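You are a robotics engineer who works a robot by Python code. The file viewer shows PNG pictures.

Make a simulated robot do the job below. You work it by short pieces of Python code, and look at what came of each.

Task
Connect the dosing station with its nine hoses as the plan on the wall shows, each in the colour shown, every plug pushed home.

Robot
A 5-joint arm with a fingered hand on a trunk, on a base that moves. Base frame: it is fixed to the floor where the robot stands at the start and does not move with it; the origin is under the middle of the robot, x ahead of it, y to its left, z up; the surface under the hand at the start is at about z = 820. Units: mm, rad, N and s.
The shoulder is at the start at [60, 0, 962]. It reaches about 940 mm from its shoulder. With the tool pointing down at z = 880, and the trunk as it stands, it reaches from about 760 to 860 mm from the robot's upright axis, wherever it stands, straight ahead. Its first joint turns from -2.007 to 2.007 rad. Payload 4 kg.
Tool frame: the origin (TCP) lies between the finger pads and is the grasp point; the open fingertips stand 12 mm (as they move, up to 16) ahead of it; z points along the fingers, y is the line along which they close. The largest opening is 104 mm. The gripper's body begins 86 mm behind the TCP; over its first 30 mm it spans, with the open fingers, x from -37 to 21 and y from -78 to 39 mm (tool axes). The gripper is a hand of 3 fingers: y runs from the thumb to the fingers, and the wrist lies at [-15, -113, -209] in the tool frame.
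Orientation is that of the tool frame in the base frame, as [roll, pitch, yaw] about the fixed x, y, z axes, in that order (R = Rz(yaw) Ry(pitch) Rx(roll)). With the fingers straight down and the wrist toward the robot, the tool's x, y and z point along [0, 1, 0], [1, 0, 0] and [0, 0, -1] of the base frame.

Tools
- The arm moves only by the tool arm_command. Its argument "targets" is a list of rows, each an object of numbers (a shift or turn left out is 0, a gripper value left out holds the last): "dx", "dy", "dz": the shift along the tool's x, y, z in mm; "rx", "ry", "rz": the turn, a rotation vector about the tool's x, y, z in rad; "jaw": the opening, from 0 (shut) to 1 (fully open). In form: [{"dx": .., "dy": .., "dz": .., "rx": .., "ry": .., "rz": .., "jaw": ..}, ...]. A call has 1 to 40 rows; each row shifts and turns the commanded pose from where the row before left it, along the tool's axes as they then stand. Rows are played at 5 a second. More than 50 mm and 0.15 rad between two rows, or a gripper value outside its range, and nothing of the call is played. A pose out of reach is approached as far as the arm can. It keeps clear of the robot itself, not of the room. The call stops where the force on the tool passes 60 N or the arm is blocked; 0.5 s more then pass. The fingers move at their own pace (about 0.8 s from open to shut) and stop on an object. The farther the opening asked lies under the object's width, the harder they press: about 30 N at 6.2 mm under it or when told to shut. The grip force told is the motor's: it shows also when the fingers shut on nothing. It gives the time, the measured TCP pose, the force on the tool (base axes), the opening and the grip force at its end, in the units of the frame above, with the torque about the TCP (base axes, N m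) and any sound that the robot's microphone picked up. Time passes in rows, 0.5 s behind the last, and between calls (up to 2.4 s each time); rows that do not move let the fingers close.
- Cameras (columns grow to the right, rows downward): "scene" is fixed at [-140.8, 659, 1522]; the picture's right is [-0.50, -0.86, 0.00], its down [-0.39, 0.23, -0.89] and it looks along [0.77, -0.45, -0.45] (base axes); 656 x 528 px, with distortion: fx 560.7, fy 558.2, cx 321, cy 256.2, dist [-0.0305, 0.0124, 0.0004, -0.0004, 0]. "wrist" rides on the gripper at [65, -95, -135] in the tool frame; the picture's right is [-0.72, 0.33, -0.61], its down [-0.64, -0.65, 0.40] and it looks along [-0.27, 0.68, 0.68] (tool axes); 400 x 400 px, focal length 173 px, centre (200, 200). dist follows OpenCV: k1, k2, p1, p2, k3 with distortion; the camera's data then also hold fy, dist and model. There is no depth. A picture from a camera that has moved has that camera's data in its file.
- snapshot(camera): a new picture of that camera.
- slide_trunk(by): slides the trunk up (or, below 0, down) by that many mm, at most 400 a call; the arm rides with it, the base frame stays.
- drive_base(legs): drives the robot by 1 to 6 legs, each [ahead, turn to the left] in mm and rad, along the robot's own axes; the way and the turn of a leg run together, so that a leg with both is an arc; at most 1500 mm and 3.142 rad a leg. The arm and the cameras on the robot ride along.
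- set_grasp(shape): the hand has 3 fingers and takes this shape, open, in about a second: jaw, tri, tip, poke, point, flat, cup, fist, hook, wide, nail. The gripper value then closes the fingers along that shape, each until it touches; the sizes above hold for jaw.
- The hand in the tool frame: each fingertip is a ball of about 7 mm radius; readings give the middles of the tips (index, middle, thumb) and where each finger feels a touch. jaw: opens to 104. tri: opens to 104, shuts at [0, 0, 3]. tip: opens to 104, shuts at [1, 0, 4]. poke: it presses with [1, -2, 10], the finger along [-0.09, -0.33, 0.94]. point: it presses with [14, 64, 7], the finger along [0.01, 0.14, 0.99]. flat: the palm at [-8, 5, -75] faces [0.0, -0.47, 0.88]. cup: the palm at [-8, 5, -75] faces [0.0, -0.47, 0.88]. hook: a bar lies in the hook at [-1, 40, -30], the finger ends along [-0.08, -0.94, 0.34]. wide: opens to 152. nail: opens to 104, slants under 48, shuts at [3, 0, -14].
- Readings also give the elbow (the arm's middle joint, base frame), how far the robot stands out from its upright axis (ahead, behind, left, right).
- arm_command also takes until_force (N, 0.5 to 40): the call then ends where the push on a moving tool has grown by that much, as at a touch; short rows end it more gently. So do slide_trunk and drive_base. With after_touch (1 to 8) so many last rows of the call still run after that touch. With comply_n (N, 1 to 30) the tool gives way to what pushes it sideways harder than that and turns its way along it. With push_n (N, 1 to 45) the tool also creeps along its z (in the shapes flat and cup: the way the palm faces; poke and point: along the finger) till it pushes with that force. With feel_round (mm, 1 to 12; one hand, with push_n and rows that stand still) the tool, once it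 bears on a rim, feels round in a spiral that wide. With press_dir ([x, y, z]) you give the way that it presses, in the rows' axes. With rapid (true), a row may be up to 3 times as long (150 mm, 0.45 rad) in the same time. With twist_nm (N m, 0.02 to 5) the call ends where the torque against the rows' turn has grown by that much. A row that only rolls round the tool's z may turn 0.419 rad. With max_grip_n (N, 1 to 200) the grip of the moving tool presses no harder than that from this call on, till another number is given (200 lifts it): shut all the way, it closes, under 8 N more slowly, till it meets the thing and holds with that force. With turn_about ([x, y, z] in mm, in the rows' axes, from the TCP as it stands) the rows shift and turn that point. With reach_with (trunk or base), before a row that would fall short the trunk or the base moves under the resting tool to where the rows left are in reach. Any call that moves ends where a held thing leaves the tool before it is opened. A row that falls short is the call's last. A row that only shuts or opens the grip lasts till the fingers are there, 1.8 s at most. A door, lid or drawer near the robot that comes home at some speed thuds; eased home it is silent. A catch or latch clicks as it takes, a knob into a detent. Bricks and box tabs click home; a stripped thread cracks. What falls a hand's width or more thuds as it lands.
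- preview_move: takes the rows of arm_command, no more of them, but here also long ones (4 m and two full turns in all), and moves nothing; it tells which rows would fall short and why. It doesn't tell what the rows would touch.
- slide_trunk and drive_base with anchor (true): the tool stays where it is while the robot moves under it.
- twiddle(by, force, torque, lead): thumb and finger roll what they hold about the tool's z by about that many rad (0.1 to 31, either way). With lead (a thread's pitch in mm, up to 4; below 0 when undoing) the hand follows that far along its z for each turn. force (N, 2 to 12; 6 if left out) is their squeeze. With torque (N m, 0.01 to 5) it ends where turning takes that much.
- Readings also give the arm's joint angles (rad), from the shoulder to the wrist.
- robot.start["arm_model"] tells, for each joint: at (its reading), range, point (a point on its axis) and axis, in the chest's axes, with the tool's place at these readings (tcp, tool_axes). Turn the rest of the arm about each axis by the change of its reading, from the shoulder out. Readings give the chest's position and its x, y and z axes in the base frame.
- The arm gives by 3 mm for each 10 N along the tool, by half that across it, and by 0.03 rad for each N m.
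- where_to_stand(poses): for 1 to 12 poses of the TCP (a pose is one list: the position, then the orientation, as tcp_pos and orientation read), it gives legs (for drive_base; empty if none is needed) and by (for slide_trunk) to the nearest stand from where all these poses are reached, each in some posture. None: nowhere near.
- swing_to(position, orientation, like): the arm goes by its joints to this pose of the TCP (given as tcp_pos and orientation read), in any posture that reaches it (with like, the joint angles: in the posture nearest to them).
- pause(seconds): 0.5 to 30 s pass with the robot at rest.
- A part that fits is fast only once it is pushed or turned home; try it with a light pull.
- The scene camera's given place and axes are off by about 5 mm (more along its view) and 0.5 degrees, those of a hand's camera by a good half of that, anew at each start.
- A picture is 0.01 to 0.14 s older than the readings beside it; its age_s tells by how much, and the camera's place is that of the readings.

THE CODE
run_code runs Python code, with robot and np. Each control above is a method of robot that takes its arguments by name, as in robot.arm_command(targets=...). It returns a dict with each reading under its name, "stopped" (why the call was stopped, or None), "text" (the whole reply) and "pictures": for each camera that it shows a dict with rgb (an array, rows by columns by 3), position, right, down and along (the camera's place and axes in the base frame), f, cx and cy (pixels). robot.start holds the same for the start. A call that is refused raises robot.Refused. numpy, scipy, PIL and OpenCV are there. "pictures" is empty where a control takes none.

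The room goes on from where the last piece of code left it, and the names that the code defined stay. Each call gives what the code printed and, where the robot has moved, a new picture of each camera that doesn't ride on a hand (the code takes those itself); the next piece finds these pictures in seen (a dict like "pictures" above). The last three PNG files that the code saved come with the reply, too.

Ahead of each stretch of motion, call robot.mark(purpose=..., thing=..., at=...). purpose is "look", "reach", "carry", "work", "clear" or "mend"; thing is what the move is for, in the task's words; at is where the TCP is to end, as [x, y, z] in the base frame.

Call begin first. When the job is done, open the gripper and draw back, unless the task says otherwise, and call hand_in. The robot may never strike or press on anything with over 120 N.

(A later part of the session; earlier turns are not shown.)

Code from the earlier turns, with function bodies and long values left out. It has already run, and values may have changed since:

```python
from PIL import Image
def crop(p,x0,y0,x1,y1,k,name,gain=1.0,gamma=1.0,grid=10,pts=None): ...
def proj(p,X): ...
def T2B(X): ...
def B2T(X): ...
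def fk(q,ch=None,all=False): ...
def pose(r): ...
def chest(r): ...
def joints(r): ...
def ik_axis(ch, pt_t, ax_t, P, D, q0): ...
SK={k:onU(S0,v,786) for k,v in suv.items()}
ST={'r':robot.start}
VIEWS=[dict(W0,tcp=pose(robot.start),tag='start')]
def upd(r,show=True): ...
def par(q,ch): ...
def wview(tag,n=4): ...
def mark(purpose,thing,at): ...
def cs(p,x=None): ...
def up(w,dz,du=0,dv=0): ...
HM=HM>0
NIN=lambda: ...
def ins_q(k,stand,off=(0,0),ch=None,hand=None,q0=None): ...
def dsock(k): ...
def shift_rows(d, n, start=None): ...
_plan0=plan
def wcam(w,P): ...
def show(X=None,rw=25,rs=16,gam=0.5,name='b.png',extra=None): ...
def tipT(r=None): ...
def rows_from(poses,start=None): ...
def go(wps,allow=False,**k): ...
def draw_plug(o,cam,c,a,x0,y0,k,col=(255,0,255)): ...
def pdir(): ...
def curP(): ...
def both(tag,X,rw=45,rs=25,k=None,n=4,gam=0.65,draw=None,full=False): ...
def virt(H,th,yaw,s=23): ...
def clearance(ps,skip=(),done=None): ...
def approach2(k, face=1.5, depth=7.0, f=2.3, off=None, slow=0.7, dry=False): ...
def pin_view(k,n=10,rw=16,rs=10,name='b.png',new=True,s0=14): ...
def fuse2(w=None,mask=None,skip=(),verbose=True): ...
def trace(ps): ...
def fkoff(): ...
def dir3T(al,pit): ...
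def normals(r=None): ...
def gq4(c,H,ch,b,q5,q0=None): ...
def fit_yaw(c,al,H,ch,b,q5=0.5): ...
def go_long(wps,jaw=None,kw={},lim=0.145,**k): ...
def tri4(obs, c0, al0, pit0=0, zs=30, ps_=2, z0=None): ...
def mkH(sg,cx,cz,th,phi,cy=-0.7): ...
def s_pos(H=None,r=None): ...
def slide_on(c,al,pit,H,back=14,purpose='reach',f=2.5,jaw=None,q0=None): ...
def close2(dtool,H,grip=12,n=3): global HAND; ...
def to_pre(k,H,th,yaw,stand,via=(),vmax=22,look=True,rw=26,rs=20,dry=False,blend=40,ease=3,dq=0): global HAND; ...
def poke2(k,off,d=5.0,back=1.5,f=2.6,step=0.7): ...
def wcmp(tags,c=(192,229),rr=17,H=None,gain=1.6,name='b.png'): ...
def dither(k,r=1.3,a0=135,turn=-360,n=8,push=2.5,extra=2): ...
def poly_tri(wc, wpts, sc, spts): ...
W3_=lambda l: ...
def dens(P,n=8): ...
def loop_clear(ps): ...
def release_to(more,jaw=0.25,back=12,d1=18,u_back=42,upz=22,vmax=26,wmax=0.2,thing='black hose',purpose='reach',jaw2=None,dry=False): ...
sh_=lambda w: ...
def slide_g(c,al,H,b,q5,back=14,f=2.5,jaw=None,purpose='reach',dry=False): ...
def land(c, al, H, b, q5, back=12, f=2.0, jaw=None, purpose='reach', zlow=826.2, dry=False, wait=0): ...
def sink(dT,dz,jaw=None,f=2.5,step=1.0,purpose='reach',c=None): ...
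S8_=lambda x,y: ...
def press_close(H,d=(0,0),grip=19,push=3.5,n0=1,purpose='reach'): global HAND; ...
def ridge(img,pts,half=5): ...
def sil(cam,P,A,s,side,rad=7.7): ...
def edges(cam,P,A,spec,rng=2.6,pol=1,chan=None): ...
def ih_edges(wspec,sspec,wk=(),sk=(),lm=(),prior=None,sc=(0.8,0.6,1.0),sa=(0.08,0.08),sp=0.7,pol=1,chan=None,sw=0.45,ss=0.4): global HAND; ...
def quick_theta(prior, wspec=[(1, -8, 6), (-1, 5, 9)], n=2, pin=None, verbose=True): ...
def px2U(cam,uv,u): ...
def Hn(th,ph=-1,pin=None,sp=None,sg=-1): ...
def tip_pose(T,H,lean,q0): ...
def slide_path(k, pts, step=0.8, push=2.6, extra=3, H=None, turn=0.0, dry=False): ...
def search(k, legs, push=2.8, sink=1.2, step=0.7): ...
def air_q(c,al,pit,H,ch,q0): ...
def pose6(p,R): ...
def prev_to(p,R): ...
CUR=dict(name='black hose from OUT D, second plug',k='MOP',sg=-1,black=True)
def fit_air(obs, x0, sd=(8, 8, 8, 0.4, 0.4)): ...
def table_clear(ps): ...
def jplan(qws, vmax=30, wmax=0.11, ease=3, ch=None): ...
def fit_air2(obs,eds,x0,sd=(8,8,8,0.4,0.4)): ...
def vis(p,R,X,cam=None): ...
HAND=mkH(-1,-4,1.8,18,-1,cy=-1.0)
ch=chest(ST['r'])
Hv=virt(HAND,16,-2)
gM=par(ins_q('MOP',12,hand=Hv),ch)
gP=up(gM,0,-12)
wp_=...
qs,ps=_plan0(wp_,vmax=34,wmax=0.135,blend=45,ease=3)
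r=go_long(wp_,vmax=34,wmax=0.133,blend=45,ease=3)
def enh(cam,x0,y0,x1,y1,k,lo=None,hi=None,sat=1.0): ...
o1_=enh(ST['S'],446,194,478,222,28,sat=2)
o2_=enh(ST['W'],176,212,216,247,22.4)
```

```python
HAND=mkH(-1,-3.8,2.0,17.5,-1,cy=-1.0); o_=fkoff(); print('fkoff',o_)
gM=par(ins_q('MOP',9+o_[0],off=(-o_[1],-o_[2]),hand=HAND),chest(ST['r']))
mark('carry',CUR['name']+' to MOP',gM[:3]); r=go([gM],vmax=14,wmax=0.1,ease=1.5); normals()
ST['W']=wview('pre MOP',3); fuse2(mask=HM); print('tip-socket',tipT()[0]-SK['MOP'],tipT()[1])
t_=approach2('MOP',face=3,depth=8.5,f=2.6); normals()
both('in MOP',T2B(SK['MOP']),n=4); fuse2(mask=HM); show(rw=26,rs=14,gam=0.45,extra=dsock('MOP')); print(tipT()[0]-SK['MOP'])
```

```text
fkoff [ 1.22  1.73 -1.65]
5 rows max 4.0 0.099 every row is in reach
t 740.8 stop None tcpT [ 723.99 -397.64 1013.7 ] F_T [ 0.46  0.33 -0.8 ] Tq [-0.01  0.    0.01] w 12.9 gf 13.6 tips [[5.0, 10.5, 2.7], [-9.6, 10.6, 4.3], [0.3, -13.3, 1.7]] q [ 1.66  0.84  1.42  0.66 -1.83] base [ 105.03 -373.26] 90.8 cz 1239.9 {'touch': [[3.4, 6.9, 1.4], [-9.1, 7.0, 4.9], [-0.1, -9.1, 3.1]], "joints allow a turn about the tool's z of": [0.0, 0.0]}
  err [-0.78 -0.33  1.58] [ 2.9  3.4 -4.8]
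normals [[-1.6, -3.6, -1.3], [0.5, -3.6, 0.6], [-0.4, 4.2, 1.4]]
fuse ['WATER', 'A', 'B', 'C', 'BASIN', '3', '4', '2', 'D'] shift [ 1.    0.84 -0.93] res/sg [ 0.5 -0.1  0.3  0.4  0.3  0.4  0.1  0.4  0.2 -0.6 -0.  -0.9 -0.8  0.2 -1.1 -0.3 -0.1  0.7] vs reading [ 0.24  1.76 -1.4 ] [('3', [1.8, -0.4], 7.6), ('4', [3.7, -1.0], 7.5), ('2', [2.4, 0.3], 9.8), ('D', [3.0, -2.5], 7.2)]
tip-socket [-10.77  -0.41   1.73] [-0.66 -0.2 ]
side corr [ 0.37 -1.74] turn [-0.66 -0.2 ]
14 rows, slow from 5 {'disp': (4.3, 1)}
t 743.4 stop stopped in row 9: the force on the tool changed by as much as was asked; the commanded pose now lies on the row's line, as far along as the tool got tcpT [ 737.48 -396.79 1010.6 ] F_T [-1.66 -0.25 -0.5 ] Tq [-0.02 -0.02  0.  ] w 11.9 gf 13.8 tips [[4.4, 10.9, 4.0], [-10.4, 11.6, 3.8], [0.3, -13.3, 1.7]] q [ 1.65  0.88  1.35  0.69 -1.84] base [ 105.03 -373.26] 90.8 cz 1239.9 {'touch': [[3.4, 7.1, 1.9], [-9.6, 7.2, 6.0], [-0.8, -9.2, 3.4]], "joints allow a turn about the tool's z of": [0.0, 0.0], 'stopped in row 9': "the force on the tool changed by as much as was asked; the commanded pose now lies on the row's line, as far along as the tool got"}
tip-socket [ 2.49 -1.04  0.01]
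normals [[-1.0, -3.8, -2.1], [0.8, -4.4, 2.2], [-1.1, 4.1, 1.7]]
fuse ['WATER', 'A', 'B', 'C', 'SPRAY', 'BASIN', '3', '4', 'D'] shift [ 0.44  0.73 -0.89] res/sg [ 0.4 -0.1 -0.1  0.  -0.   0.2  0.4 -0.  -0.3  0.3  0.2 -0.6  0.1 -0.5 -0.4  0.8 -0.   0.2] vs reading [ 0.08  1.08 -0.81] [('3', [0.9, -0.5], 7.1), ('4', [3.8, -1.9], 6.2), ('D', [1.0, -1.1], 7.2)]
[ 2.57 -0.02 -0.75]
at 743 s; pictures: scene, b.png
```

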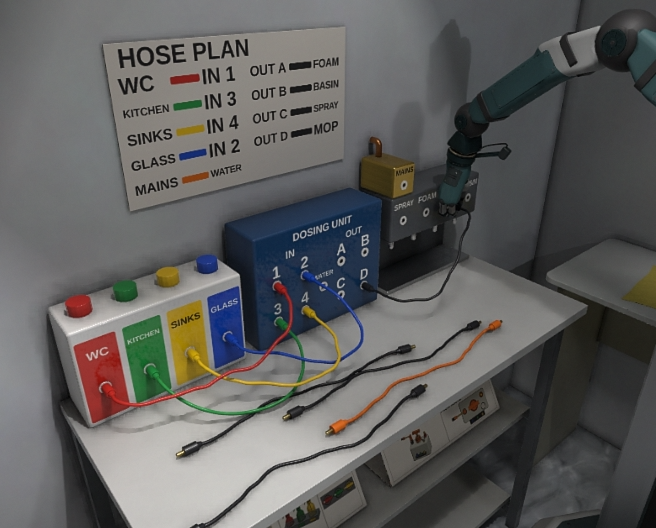

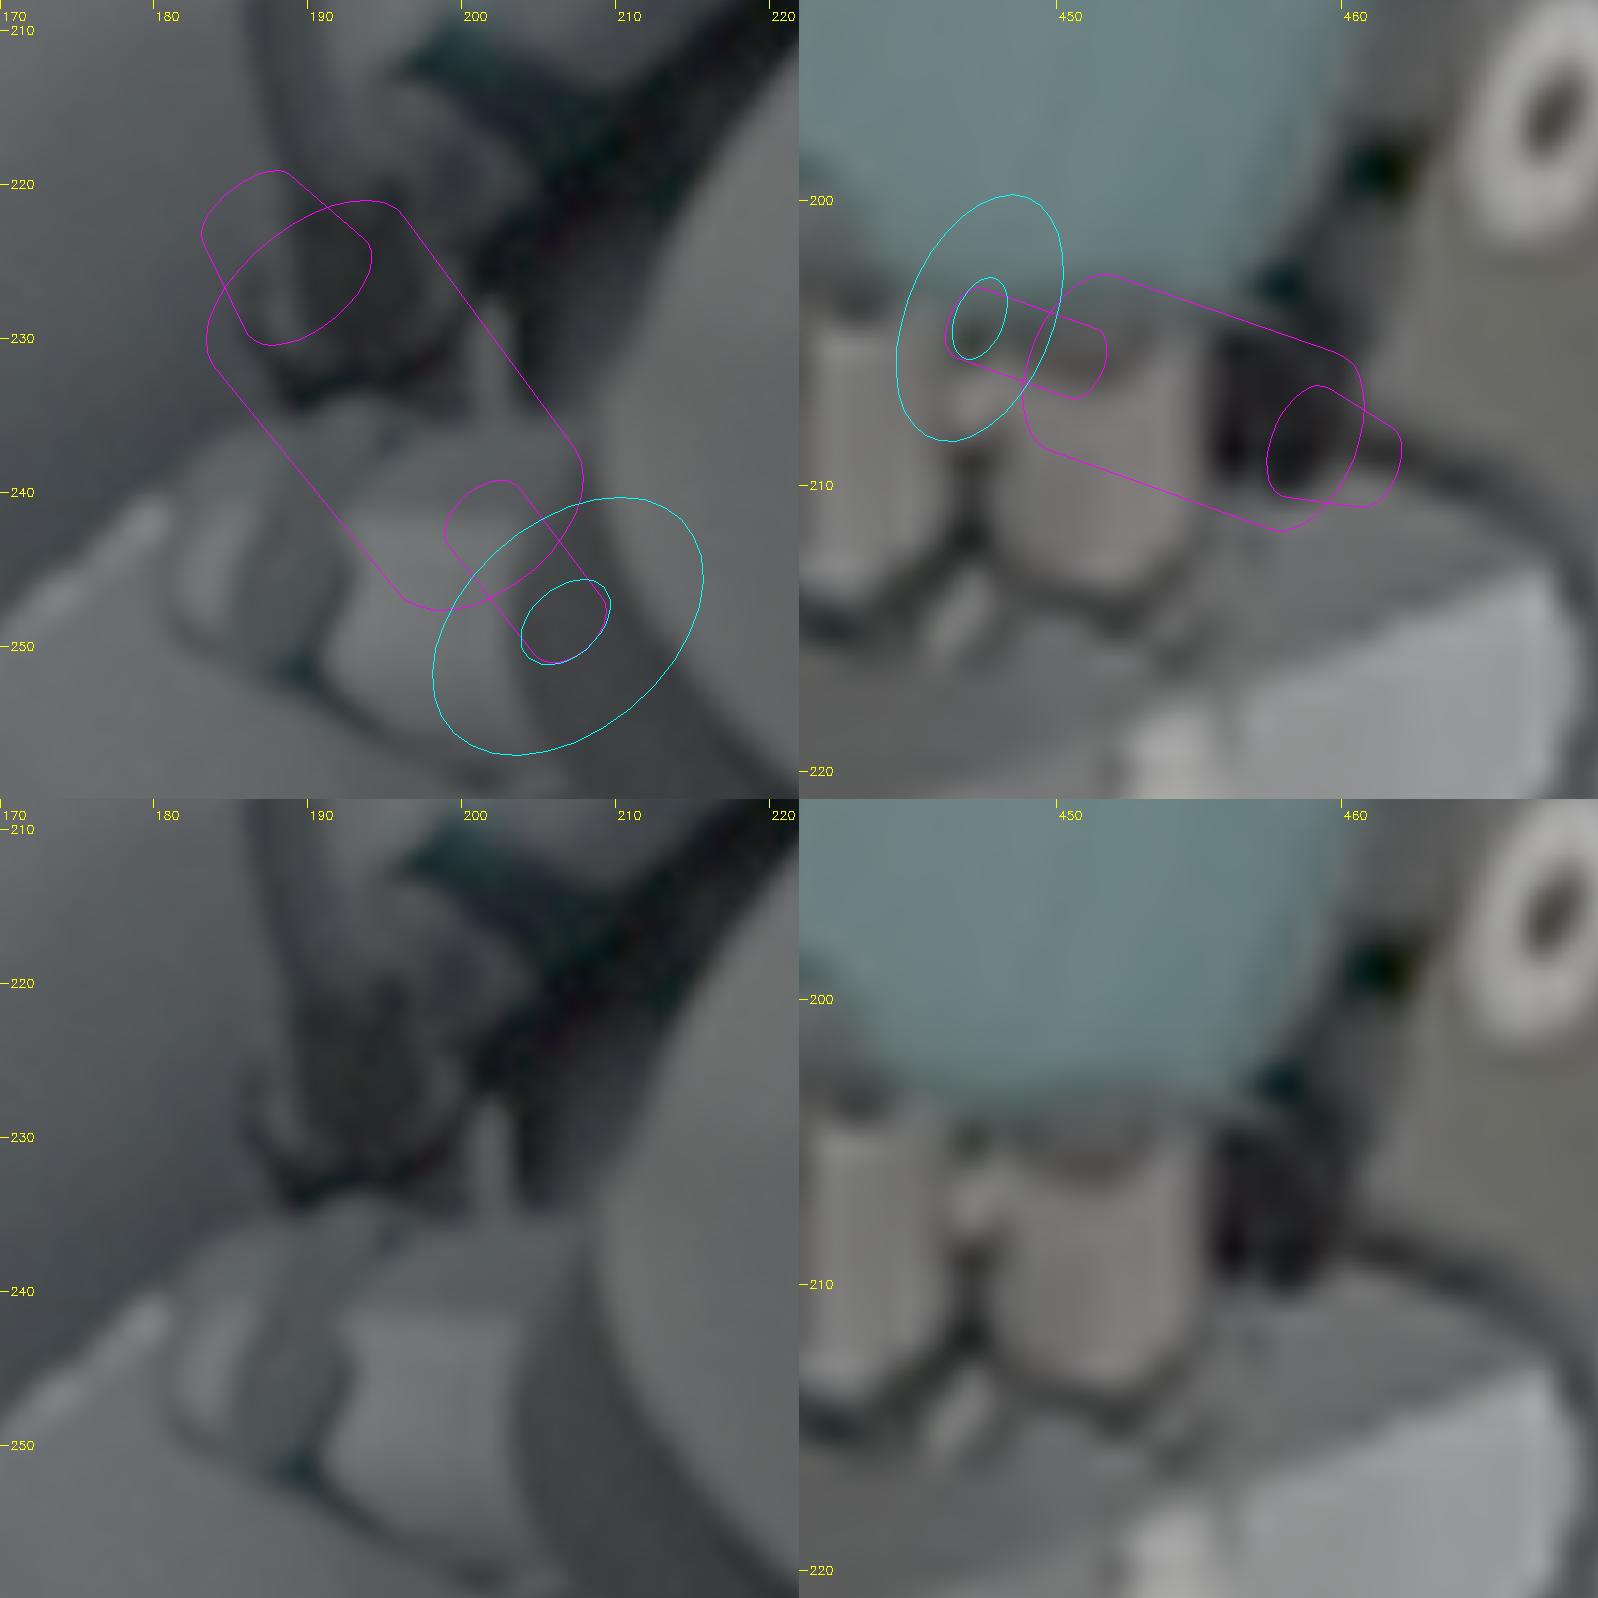

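```python
w_=wview('now',3)
o_=[enh(v,178,205,214,245,15) for v in (VIEWS[-4],VIEWS[-3],VIEWS[-2],VIEWS[-1])]
row2=[]
p_,R_=curP(); W_=wcam(ST['W'],(p_,R_))
for th_,ph_,cz_ in ((27,-1,2.0),(33,-1,2.0),(39,-1,2.0),(33,-6,2.0)):
    Ht=mkH(-1,-3.8,cz_,th_,ph_,cy=-1.0); o=o_[2].copy(); draw_plug(o,W_,p_+R_@Ht['c'],R_@Ht['a'],178,205,15); row2.append(o)
Image.fromarray(np.vstack([np.hstack(o_),np.hstack(row2)])).resize((1980,1100)).save('a.png')
```

```text
at 743 s; pictures: a.png
```

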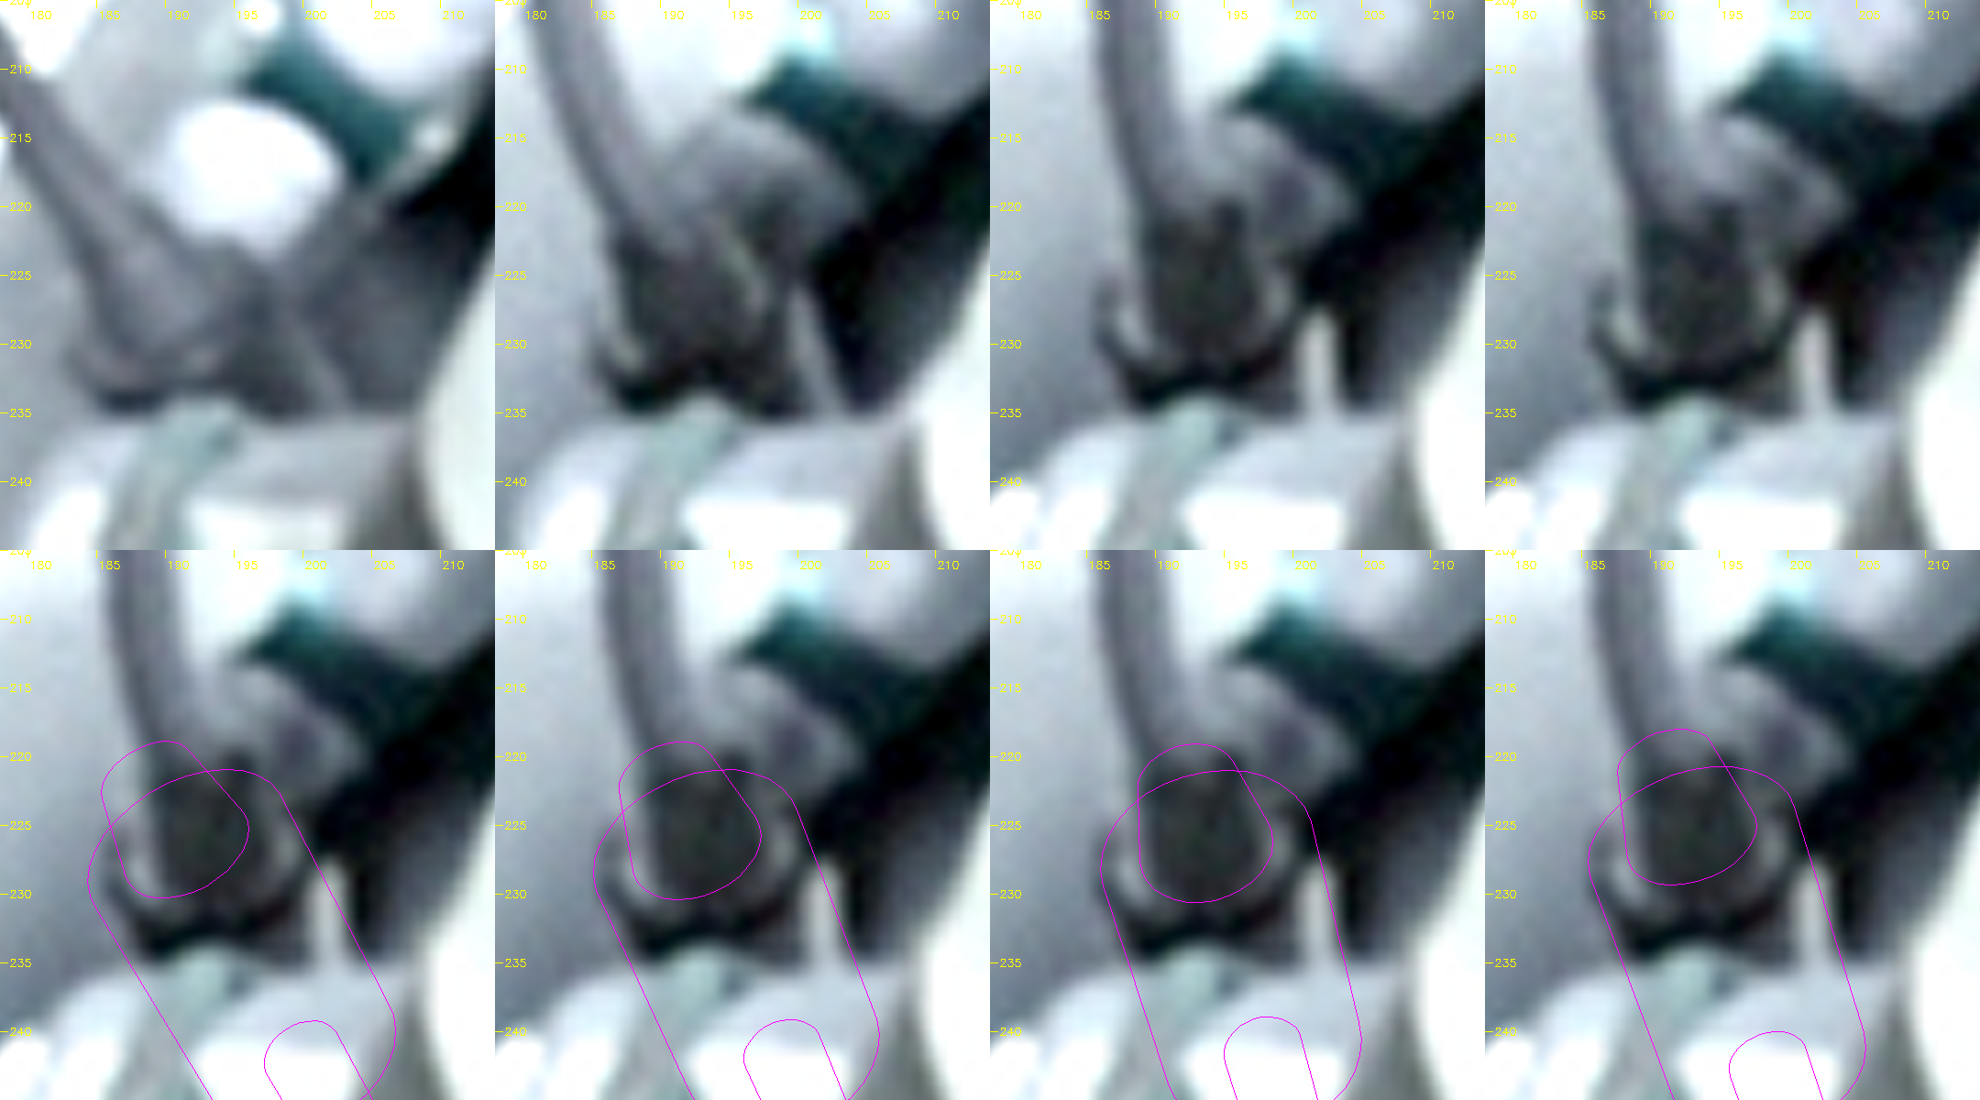

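```python
both('in MOP',T2B(SK['MOP']),n=14); fuse2(mask=HM); p_,R_=curP(); W_=wcam(ST['W'],(p_,R_)); S_=cs(ST['S'])
o1_=enh(ST['W'],180,212,210,242,28); o2_=enh(ST['S'],446,198,466,218,42)
Ht=mkH(-1,-4.2,2.6,42,-1,cy=-1.0); o3_=o1_.copy(); o4_=o2_.copy(); draw_plug(o3_,W_,p_+R_@Ht['c'],R_@Ht['a'],180,212,28); draw_plug(o4_,S_,p_+R_@Ht['c'],R_@Ht['a'],446,198,42)
Image.fromarray(np.vstack([np.hstack([o1_,o2_]),np.hstack([o3_,o4_])])).save('a.png')
print(B2T(p_+R_@(Ht['c']+23*Ht['a']))-SK['MOP'],B2T(R_@Ht['a']),B2T(R_.T).round(2))
for sd in (1,-1): print([(float(e[1]),e[2].round(1).tolist(),round(float(e[3]),2),round(float(e[4]),1)) for e in edges(W_,p_+R_@Ht['c'],R_@Ht['a'],[(sd,-11,5)],rng=2.4)])
```

```text
fuse ['WATER', 'A', 'B', 'C', 'SPRAY', 'BASIN', '3', '4', 'D'] shift [ 0.44  0.73 -0.89] res/sg [ 0.4 -0.1 -0.1 -0.  -0.   0.2  0.4 -0.  -0.3  0.3  0.2 -0.6  0.1 -0.5 -0.4  0.7  0.1  0.4] vs reading [ 0.08  1.09 -0.81] [('3', [1.0, -0.6], 7.0), ('4', [3.6, -1.8], 6.1), ('D', [1.3, -1.4], 7.0)]
[-1.98 -6.35 -8.45] [ 0.91 -0.27 -0.32] [[-0.95 -0.2  -0.22]
 [-0.02  0.77 -0.63]
 [ 0.3  -0.6  -0.74]]
[(-11.0, [203.5, 226.0], 1.87, 0.6), (-9.0, [201.2, 227.7], -0.73, 2.0), (-7.0, [200.7, 229.1], -1.48, 7.9), (-5.0, [200.6, 230.4], -1.81, 10.9), (-3.0, [200.6, 231.6], -1.96, 10.1), (-1.0, [200.8, 232.8], -2.02, 9.4), (1.0, [200.9, 234.1], -2.09, 8.4), (3.0, [201.0, 235.2], -2.15, 5.6), (5.0, [201.4, 236.4], -1.95, 1.6)]
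[(-11.0, [189.5, 228.9], -2.57, 7.1), (-9.0, [186.3, 231.1], 1.04, 5.6), (-7.0, [187.1, 232.2], 0.56, 6.0), (-5.0, [187.6, 233.4], 0.3, 6.4), (-3.0, [188.2, 234.5], 0.05, 6.6), (-1.0, [188.7, 235.7], -0.17, 4.8), (1.0, [188.6, 237.0], 0.28, 2.9), (3.0, [187.8, 238.4], 1.35, 4.0), (5.0, [187.3, 239.7], 2.18, 4.6)]
at 743 s; pictures: b.png, a.png
```

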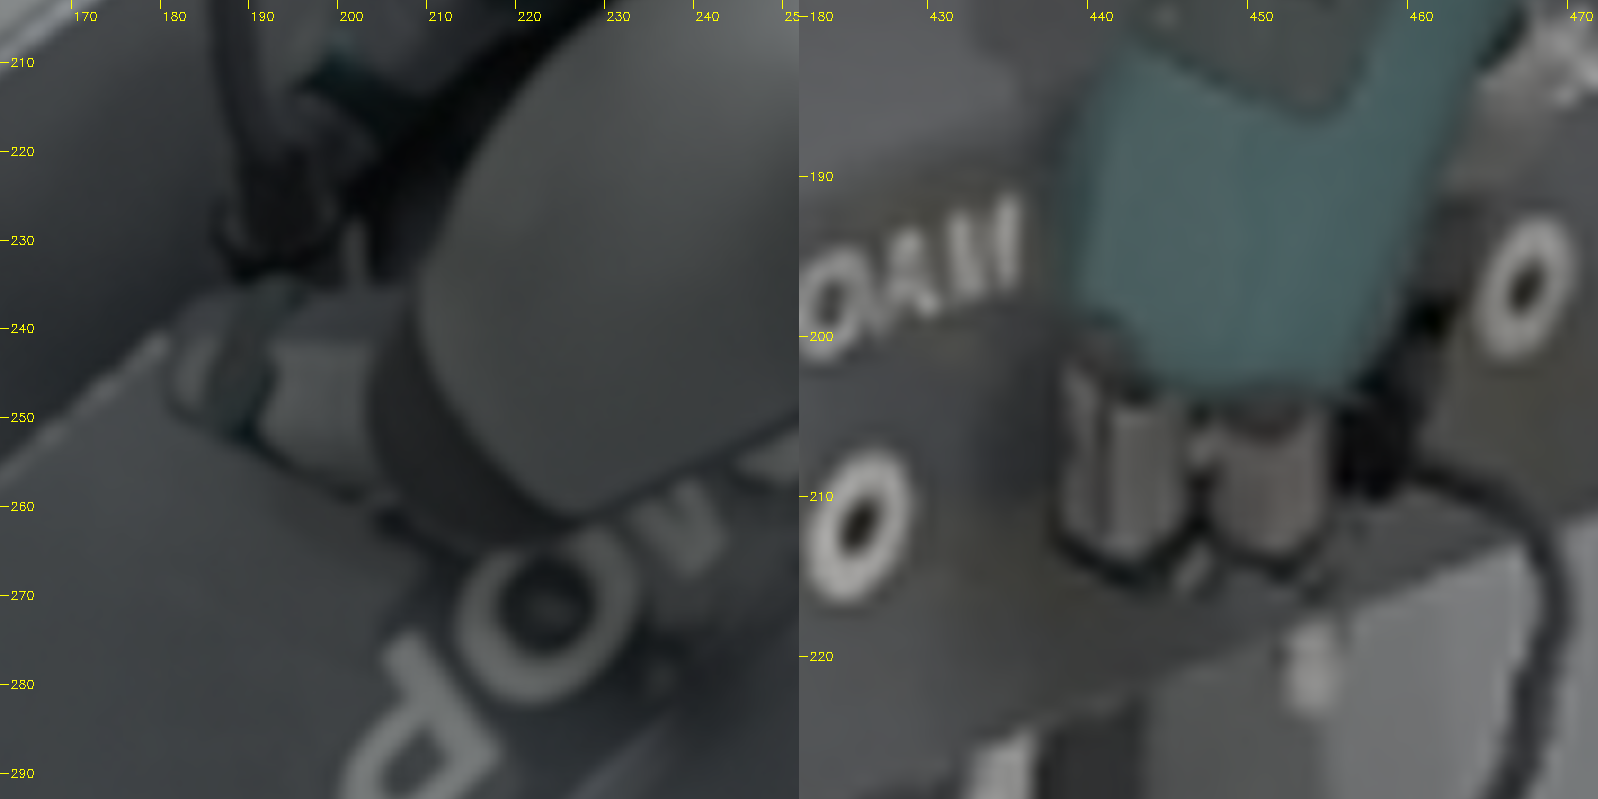

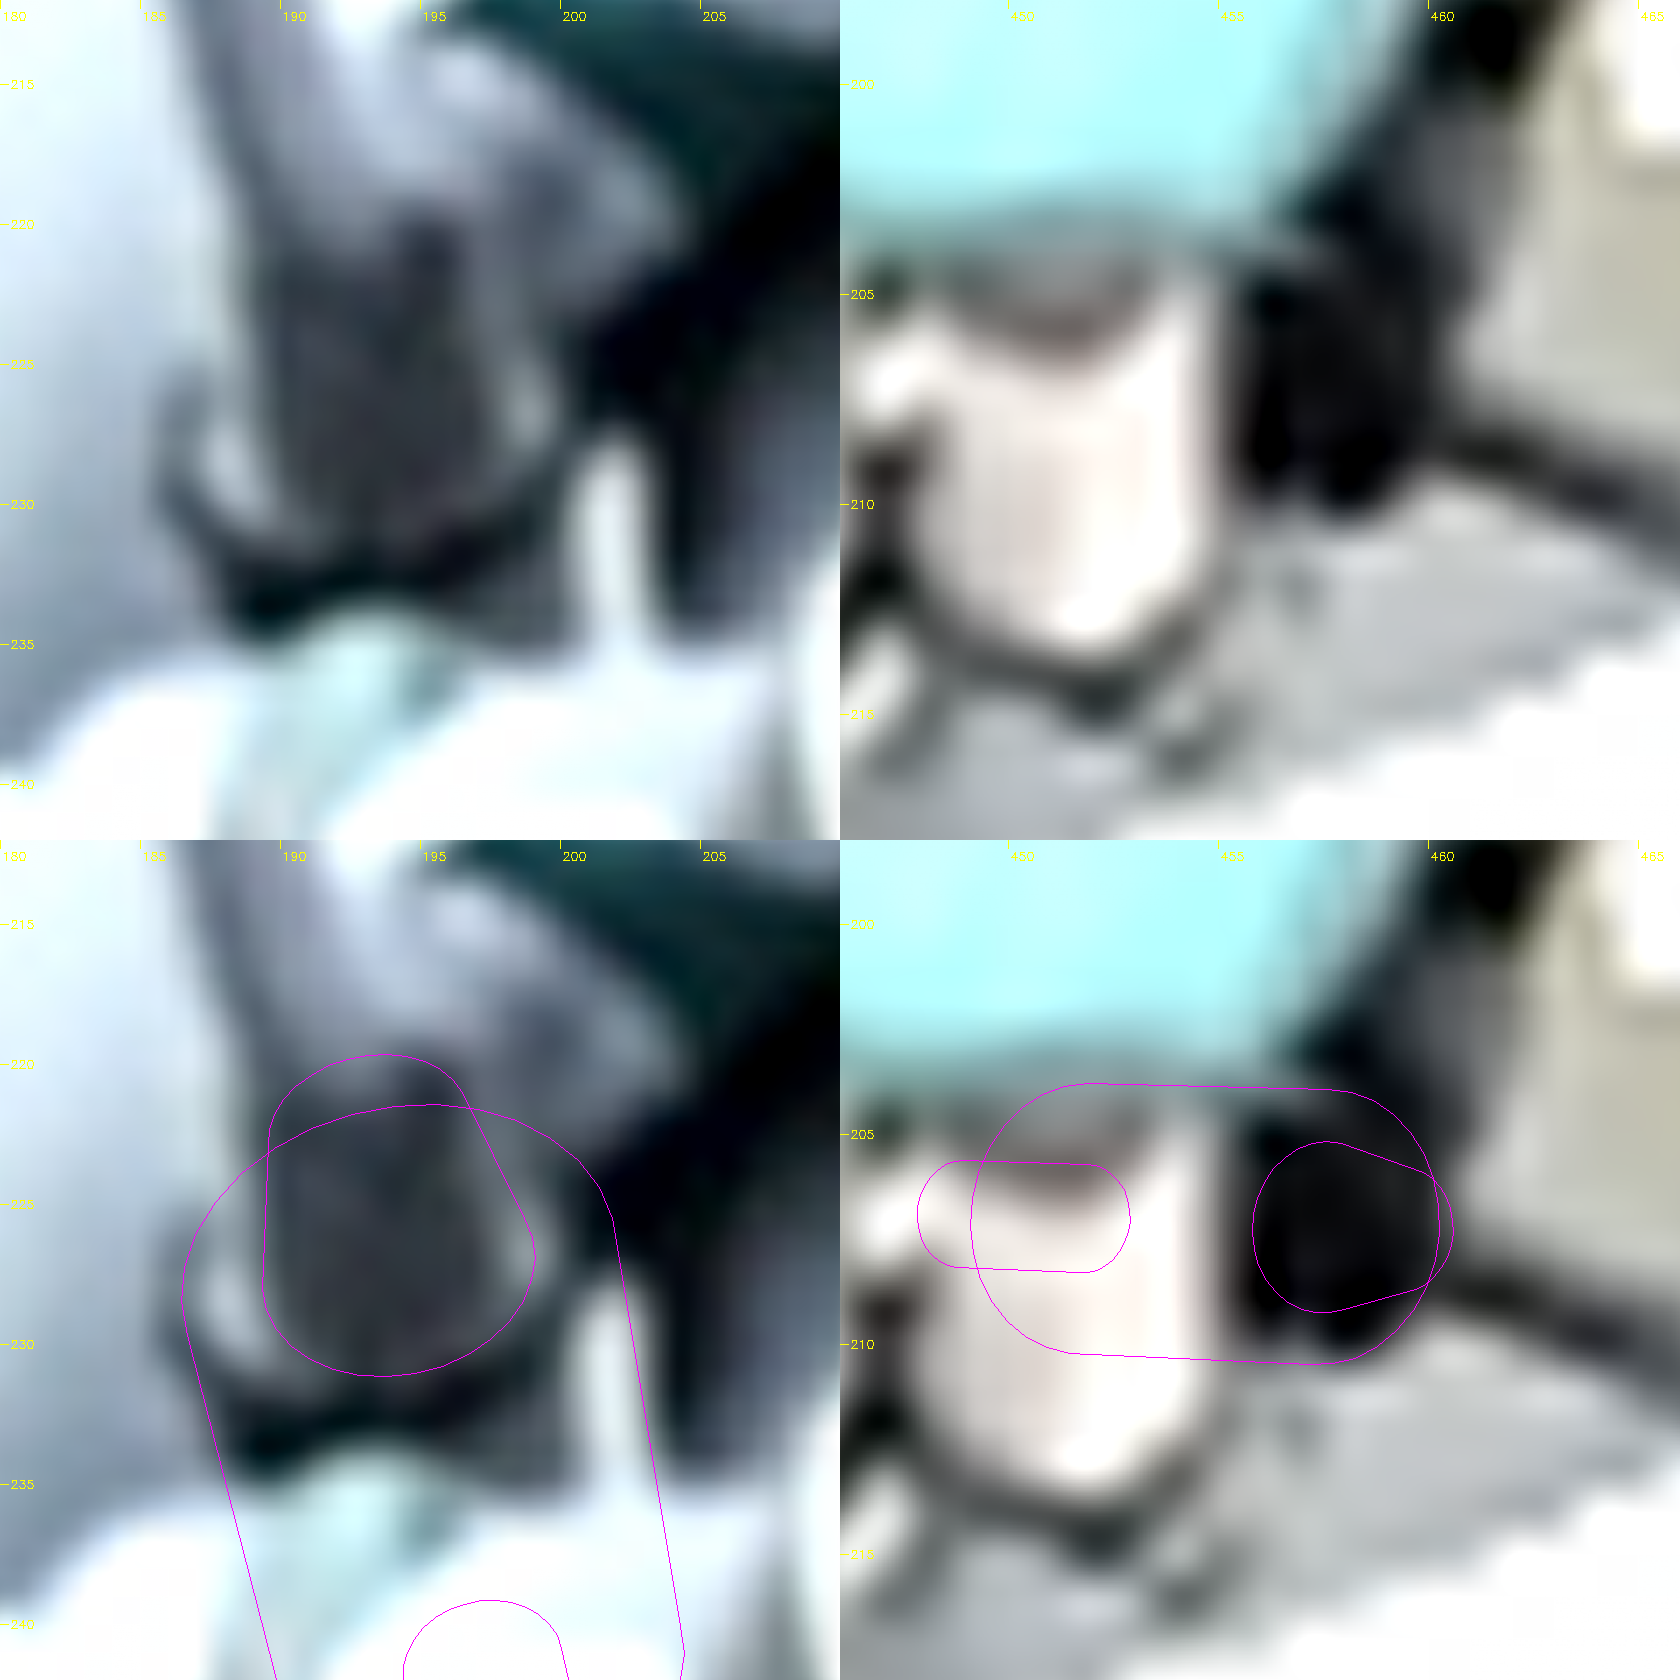

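```python
HAND=mkH(-1,-4.5,3.6,40,-1,cy=-1.5); p_,R_=curP(); t0_=B2T(p_+R_@(HAND['c']+23*HAND['a']))-SK['MOP']; print(t0_)
ch=chest(ST['r']); q=joints(ST['r']); pt=HAND['c']+23*HAND['a']; pf,Rf=fk(q,ch); P=pf+Rf@pt; D=Rf@HAND['a']; ps=[]; o=T2B([0,0.6-t0_[1],0.8-t0_[2]])
for s_,fr in [(-2.2,0.15),(-2.4,0.55),(-2.0,0.95)]+[(s,1.0) for s in np.arange(-0.9,4.1,0.9)]:
    q,e=ik_axis(ch,pt,HAND['a'],P+o*fr+NIN()*s_,D,q); assert e<0.05; ps.append(fk(q,ch))
print(clearance(ps[-1:]))
mark('mend','bring the tilted plug to the hole of MOP',ps[-1][0])
r=upd(robot.arm_command(targets=rows_from(ps,start=(pf,Rf)),until_force=2.0,max_grip_n=10)); normals()
both('in MOP',T2B(SK['MOP']),n=4); fuse2(mask=HM); p_,R_=curP(); W_=wcam(ST['W'],(p_,R_)); S_=cs(ST['S']); print(B2T(p_+R_@(HAND['c']+23*HAND['a']))-SK['MOP'])
def look_in(H=None,k='MOP',name='a.png',wb=(180,210,212,242),rs=11):
    H=H or HAND; p_,R_=curP(); W_=wcam(ST['W'],(p_,R_)); S_=cs(ST['S']); kw=840/(wb[2]-wb[0]); c=proj(S_,p_+R_@H['c'])[0].round(); ks=840/(2*rs)
    o1_=enh(ST['W'],*wb,kw)[:838,:838]; o2_=enh(ST['S'],c[0]-rs,c[1]-rs,c[0]+rs,c[1]+rs,ks)[:838,:838]; o3_=o1_.copy(); o4_=o2_.copy()
    draw_plug(o3_,W_,p_+R_@H['c'],R_@H['a'],wb[0],wb[1],kw); draw_plug(o4_,S_,p_+R_@H['c'],R_@H['a'],c[0]-rs,c[1]-rs,ks); dsock(k)(o3_,W_,wb[0],wb[1],kw); dsock(k)(o4_,S_,c[0]-rs,c[1]-rs,ks)
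    Image.fromarray(np.vstack([np.hstack([o1_,o2_]),np.hstack([o3_,o4_])])).save(name)
look_in(name='b.png')
```

```text
[-1.07 -6.81 -8.25]
{'disp': (6.1, 1)}
t 745.7 stop stopped in row 9: the force on the tool changed by as much as was asked; the commanded pose now lies on the row's line, as far along as the tool got tcpT [ 738.78 -391.03 1020.1 ] F_T [-1.51  0.03  0.6 ] Tq [-0.01  0.02 -0.03] w 12.5 gf 9.9 tips [[6.3, 12.2, 3.8], [-10.7, 11.2, 3.0], [1.7, -14.9, 2.2]] q [ 1.64  0.86  1.34  0.7  -1.83] base [ 105.03 -373.26] 90.8 cz 1239.9 {'touch': [[4.3, 8.8, 0.9], [-8.4, 6.7, 5.6], [-0.1, -8.9, 2.7]], "joints allow a turn about the tool's z of": [0.0, 0.0], 'stopped in row 9': "the force on the tool changed by as much as was asked; the commanded pose now lies on the row's line, as far along as the tool got"}
normals [[-2.0, -3.4, -2.9], [2.3, -4.5, 2.6], [-1.8, 6.0, 0.5]]
fuse ['WATER', 'A', 'B', 'C', 'BASIN', 'GLASS', '3', '4', '2', 'D'] shift [ 1.26  0.94 -0.83] res/sg [-0.1  0.5  0.8  0.   0.2  0.3 -0.2  0.7  0.4 -0.6  2.2 -2.5 -0.8 -1.5 -0.8  0.2 -1.9  0.8  0.2  0.6] vs reading [ 0.55  1.91 -1.42] [('GLASS', [-1.3, -1.0], 12.4), ('3', [-1.9, 1.4], 7.9), ('4', [3.4, -1.6], 7.8), ('2', [4.0, -0.6], 10.2), ('D', [3.0, -3.5], 6.9)]
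[ 0.7  -0.17  0.59]
at 746 s; pictures: scene, b.png
```

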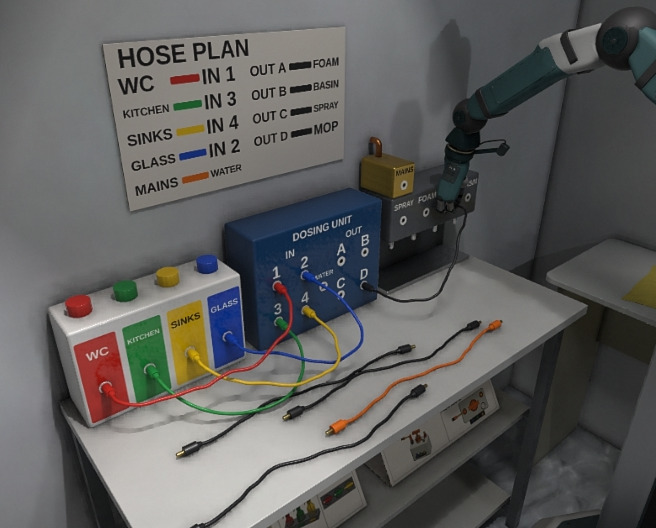

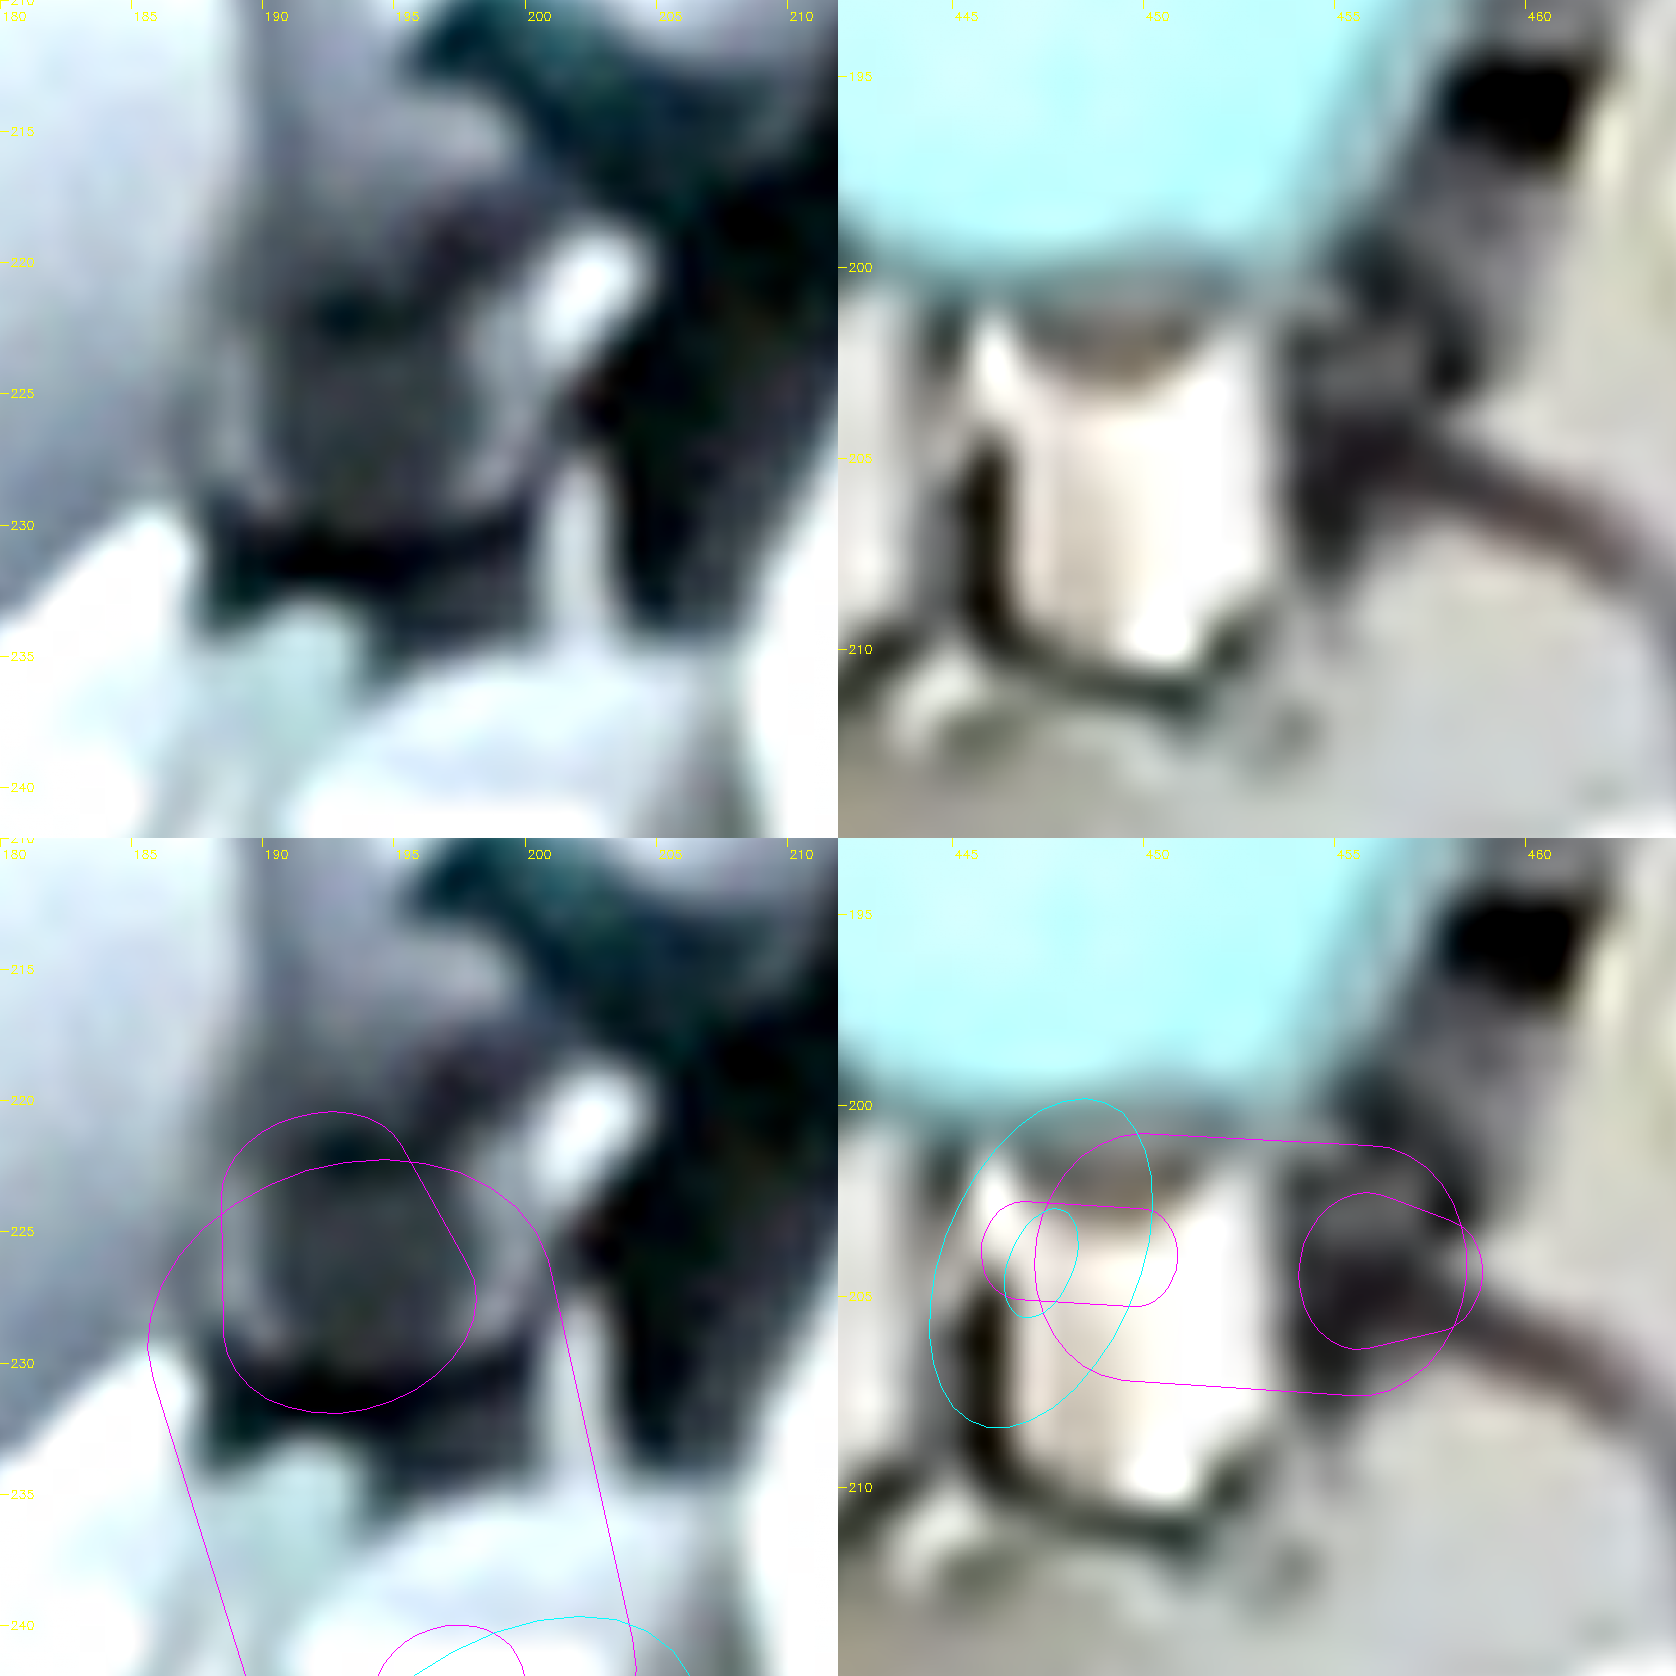

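```python
HAND=mkH(-1,-3.0,2.6,45,-1,cy=-1.5); p_,R_=curP(); print(B2T(p_+R_@(HAND['c']+23*HAND['a']))-SK['MOP'],'centre',B2T(p_+R_@HAND['c'])-SK['MOP'])
rows=shift_rows(T2B([-1.0,-3.6,-4.5]),4)+[{}]
mark('mend','straighten the plug in MOP',pose(ST['r'])[0]+T2B([0,-3.6,-4.5]))
r=upd(robot.arm_command(targets=rows,push_n=3,press_dir=pdir())); normals()
both('in MOP',T2B(SK['MOP']),n=4); fuse2(mask=HM); p_,R_=curP(); print('centre',B2T(p_+R_@HAND['c'])-SK['MOP']); look_in(name='b.png')
```

```text
[-1.88 -1.02 -0.39] centre [-22.23   5.78   7.89]
t 746.9 stop None tcpT [ 738.89 -394.89 1015.5 ] F_T [-2.14 -0.78 -1.  ] Tq [-0.04 -0.   -0.03] w 12.1 gf 10.1 tips [[5.9, 11.3, 3.5], [-10.7, 11.2, 3.0], [0.6, -13.0, 1.7]] q [ 1.65  0.87  1.34  0.7  -1.83] base [ 105.03 -373.26] 90.8 cz 1239.9 {'touch': [[4.2, 8.0, 0.8], [-8.9, 7.3, 5.3], [-0.4, -8.7, 2.5]], "joints allow a turn about the tool's z of": [0.0, 0.0]}
normals [[-1.7, -3.3, -2.7], [1.8, -3.9, 2.3], [-1.0, 4.3, 0.8]]
fuse ['WATER', 'A', 'B', 'C', 'BASIN', '3', '2', 'D'] shift [ 1.05  1.48 -1.31] res/sg [ 0.3 -0.2  0.3  0.2  0.5  0.4 -0.5  0.5  0.2 -0.8  0.1 -0.5 -1.1  0.1  0.2  0.9] vs reading [ 0.65  2.51 -1.22] [('3', [4.9, -2.3], 7.3), ('4', [5.9, -2.7], 6.0), ('2', [4.4, -0.7], 9.7), ('D', [3.7, -3.8], 6.7)]
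centre [-22.03   2.51   3.5 ]
at 747 s; pictures: scene, b.png
```

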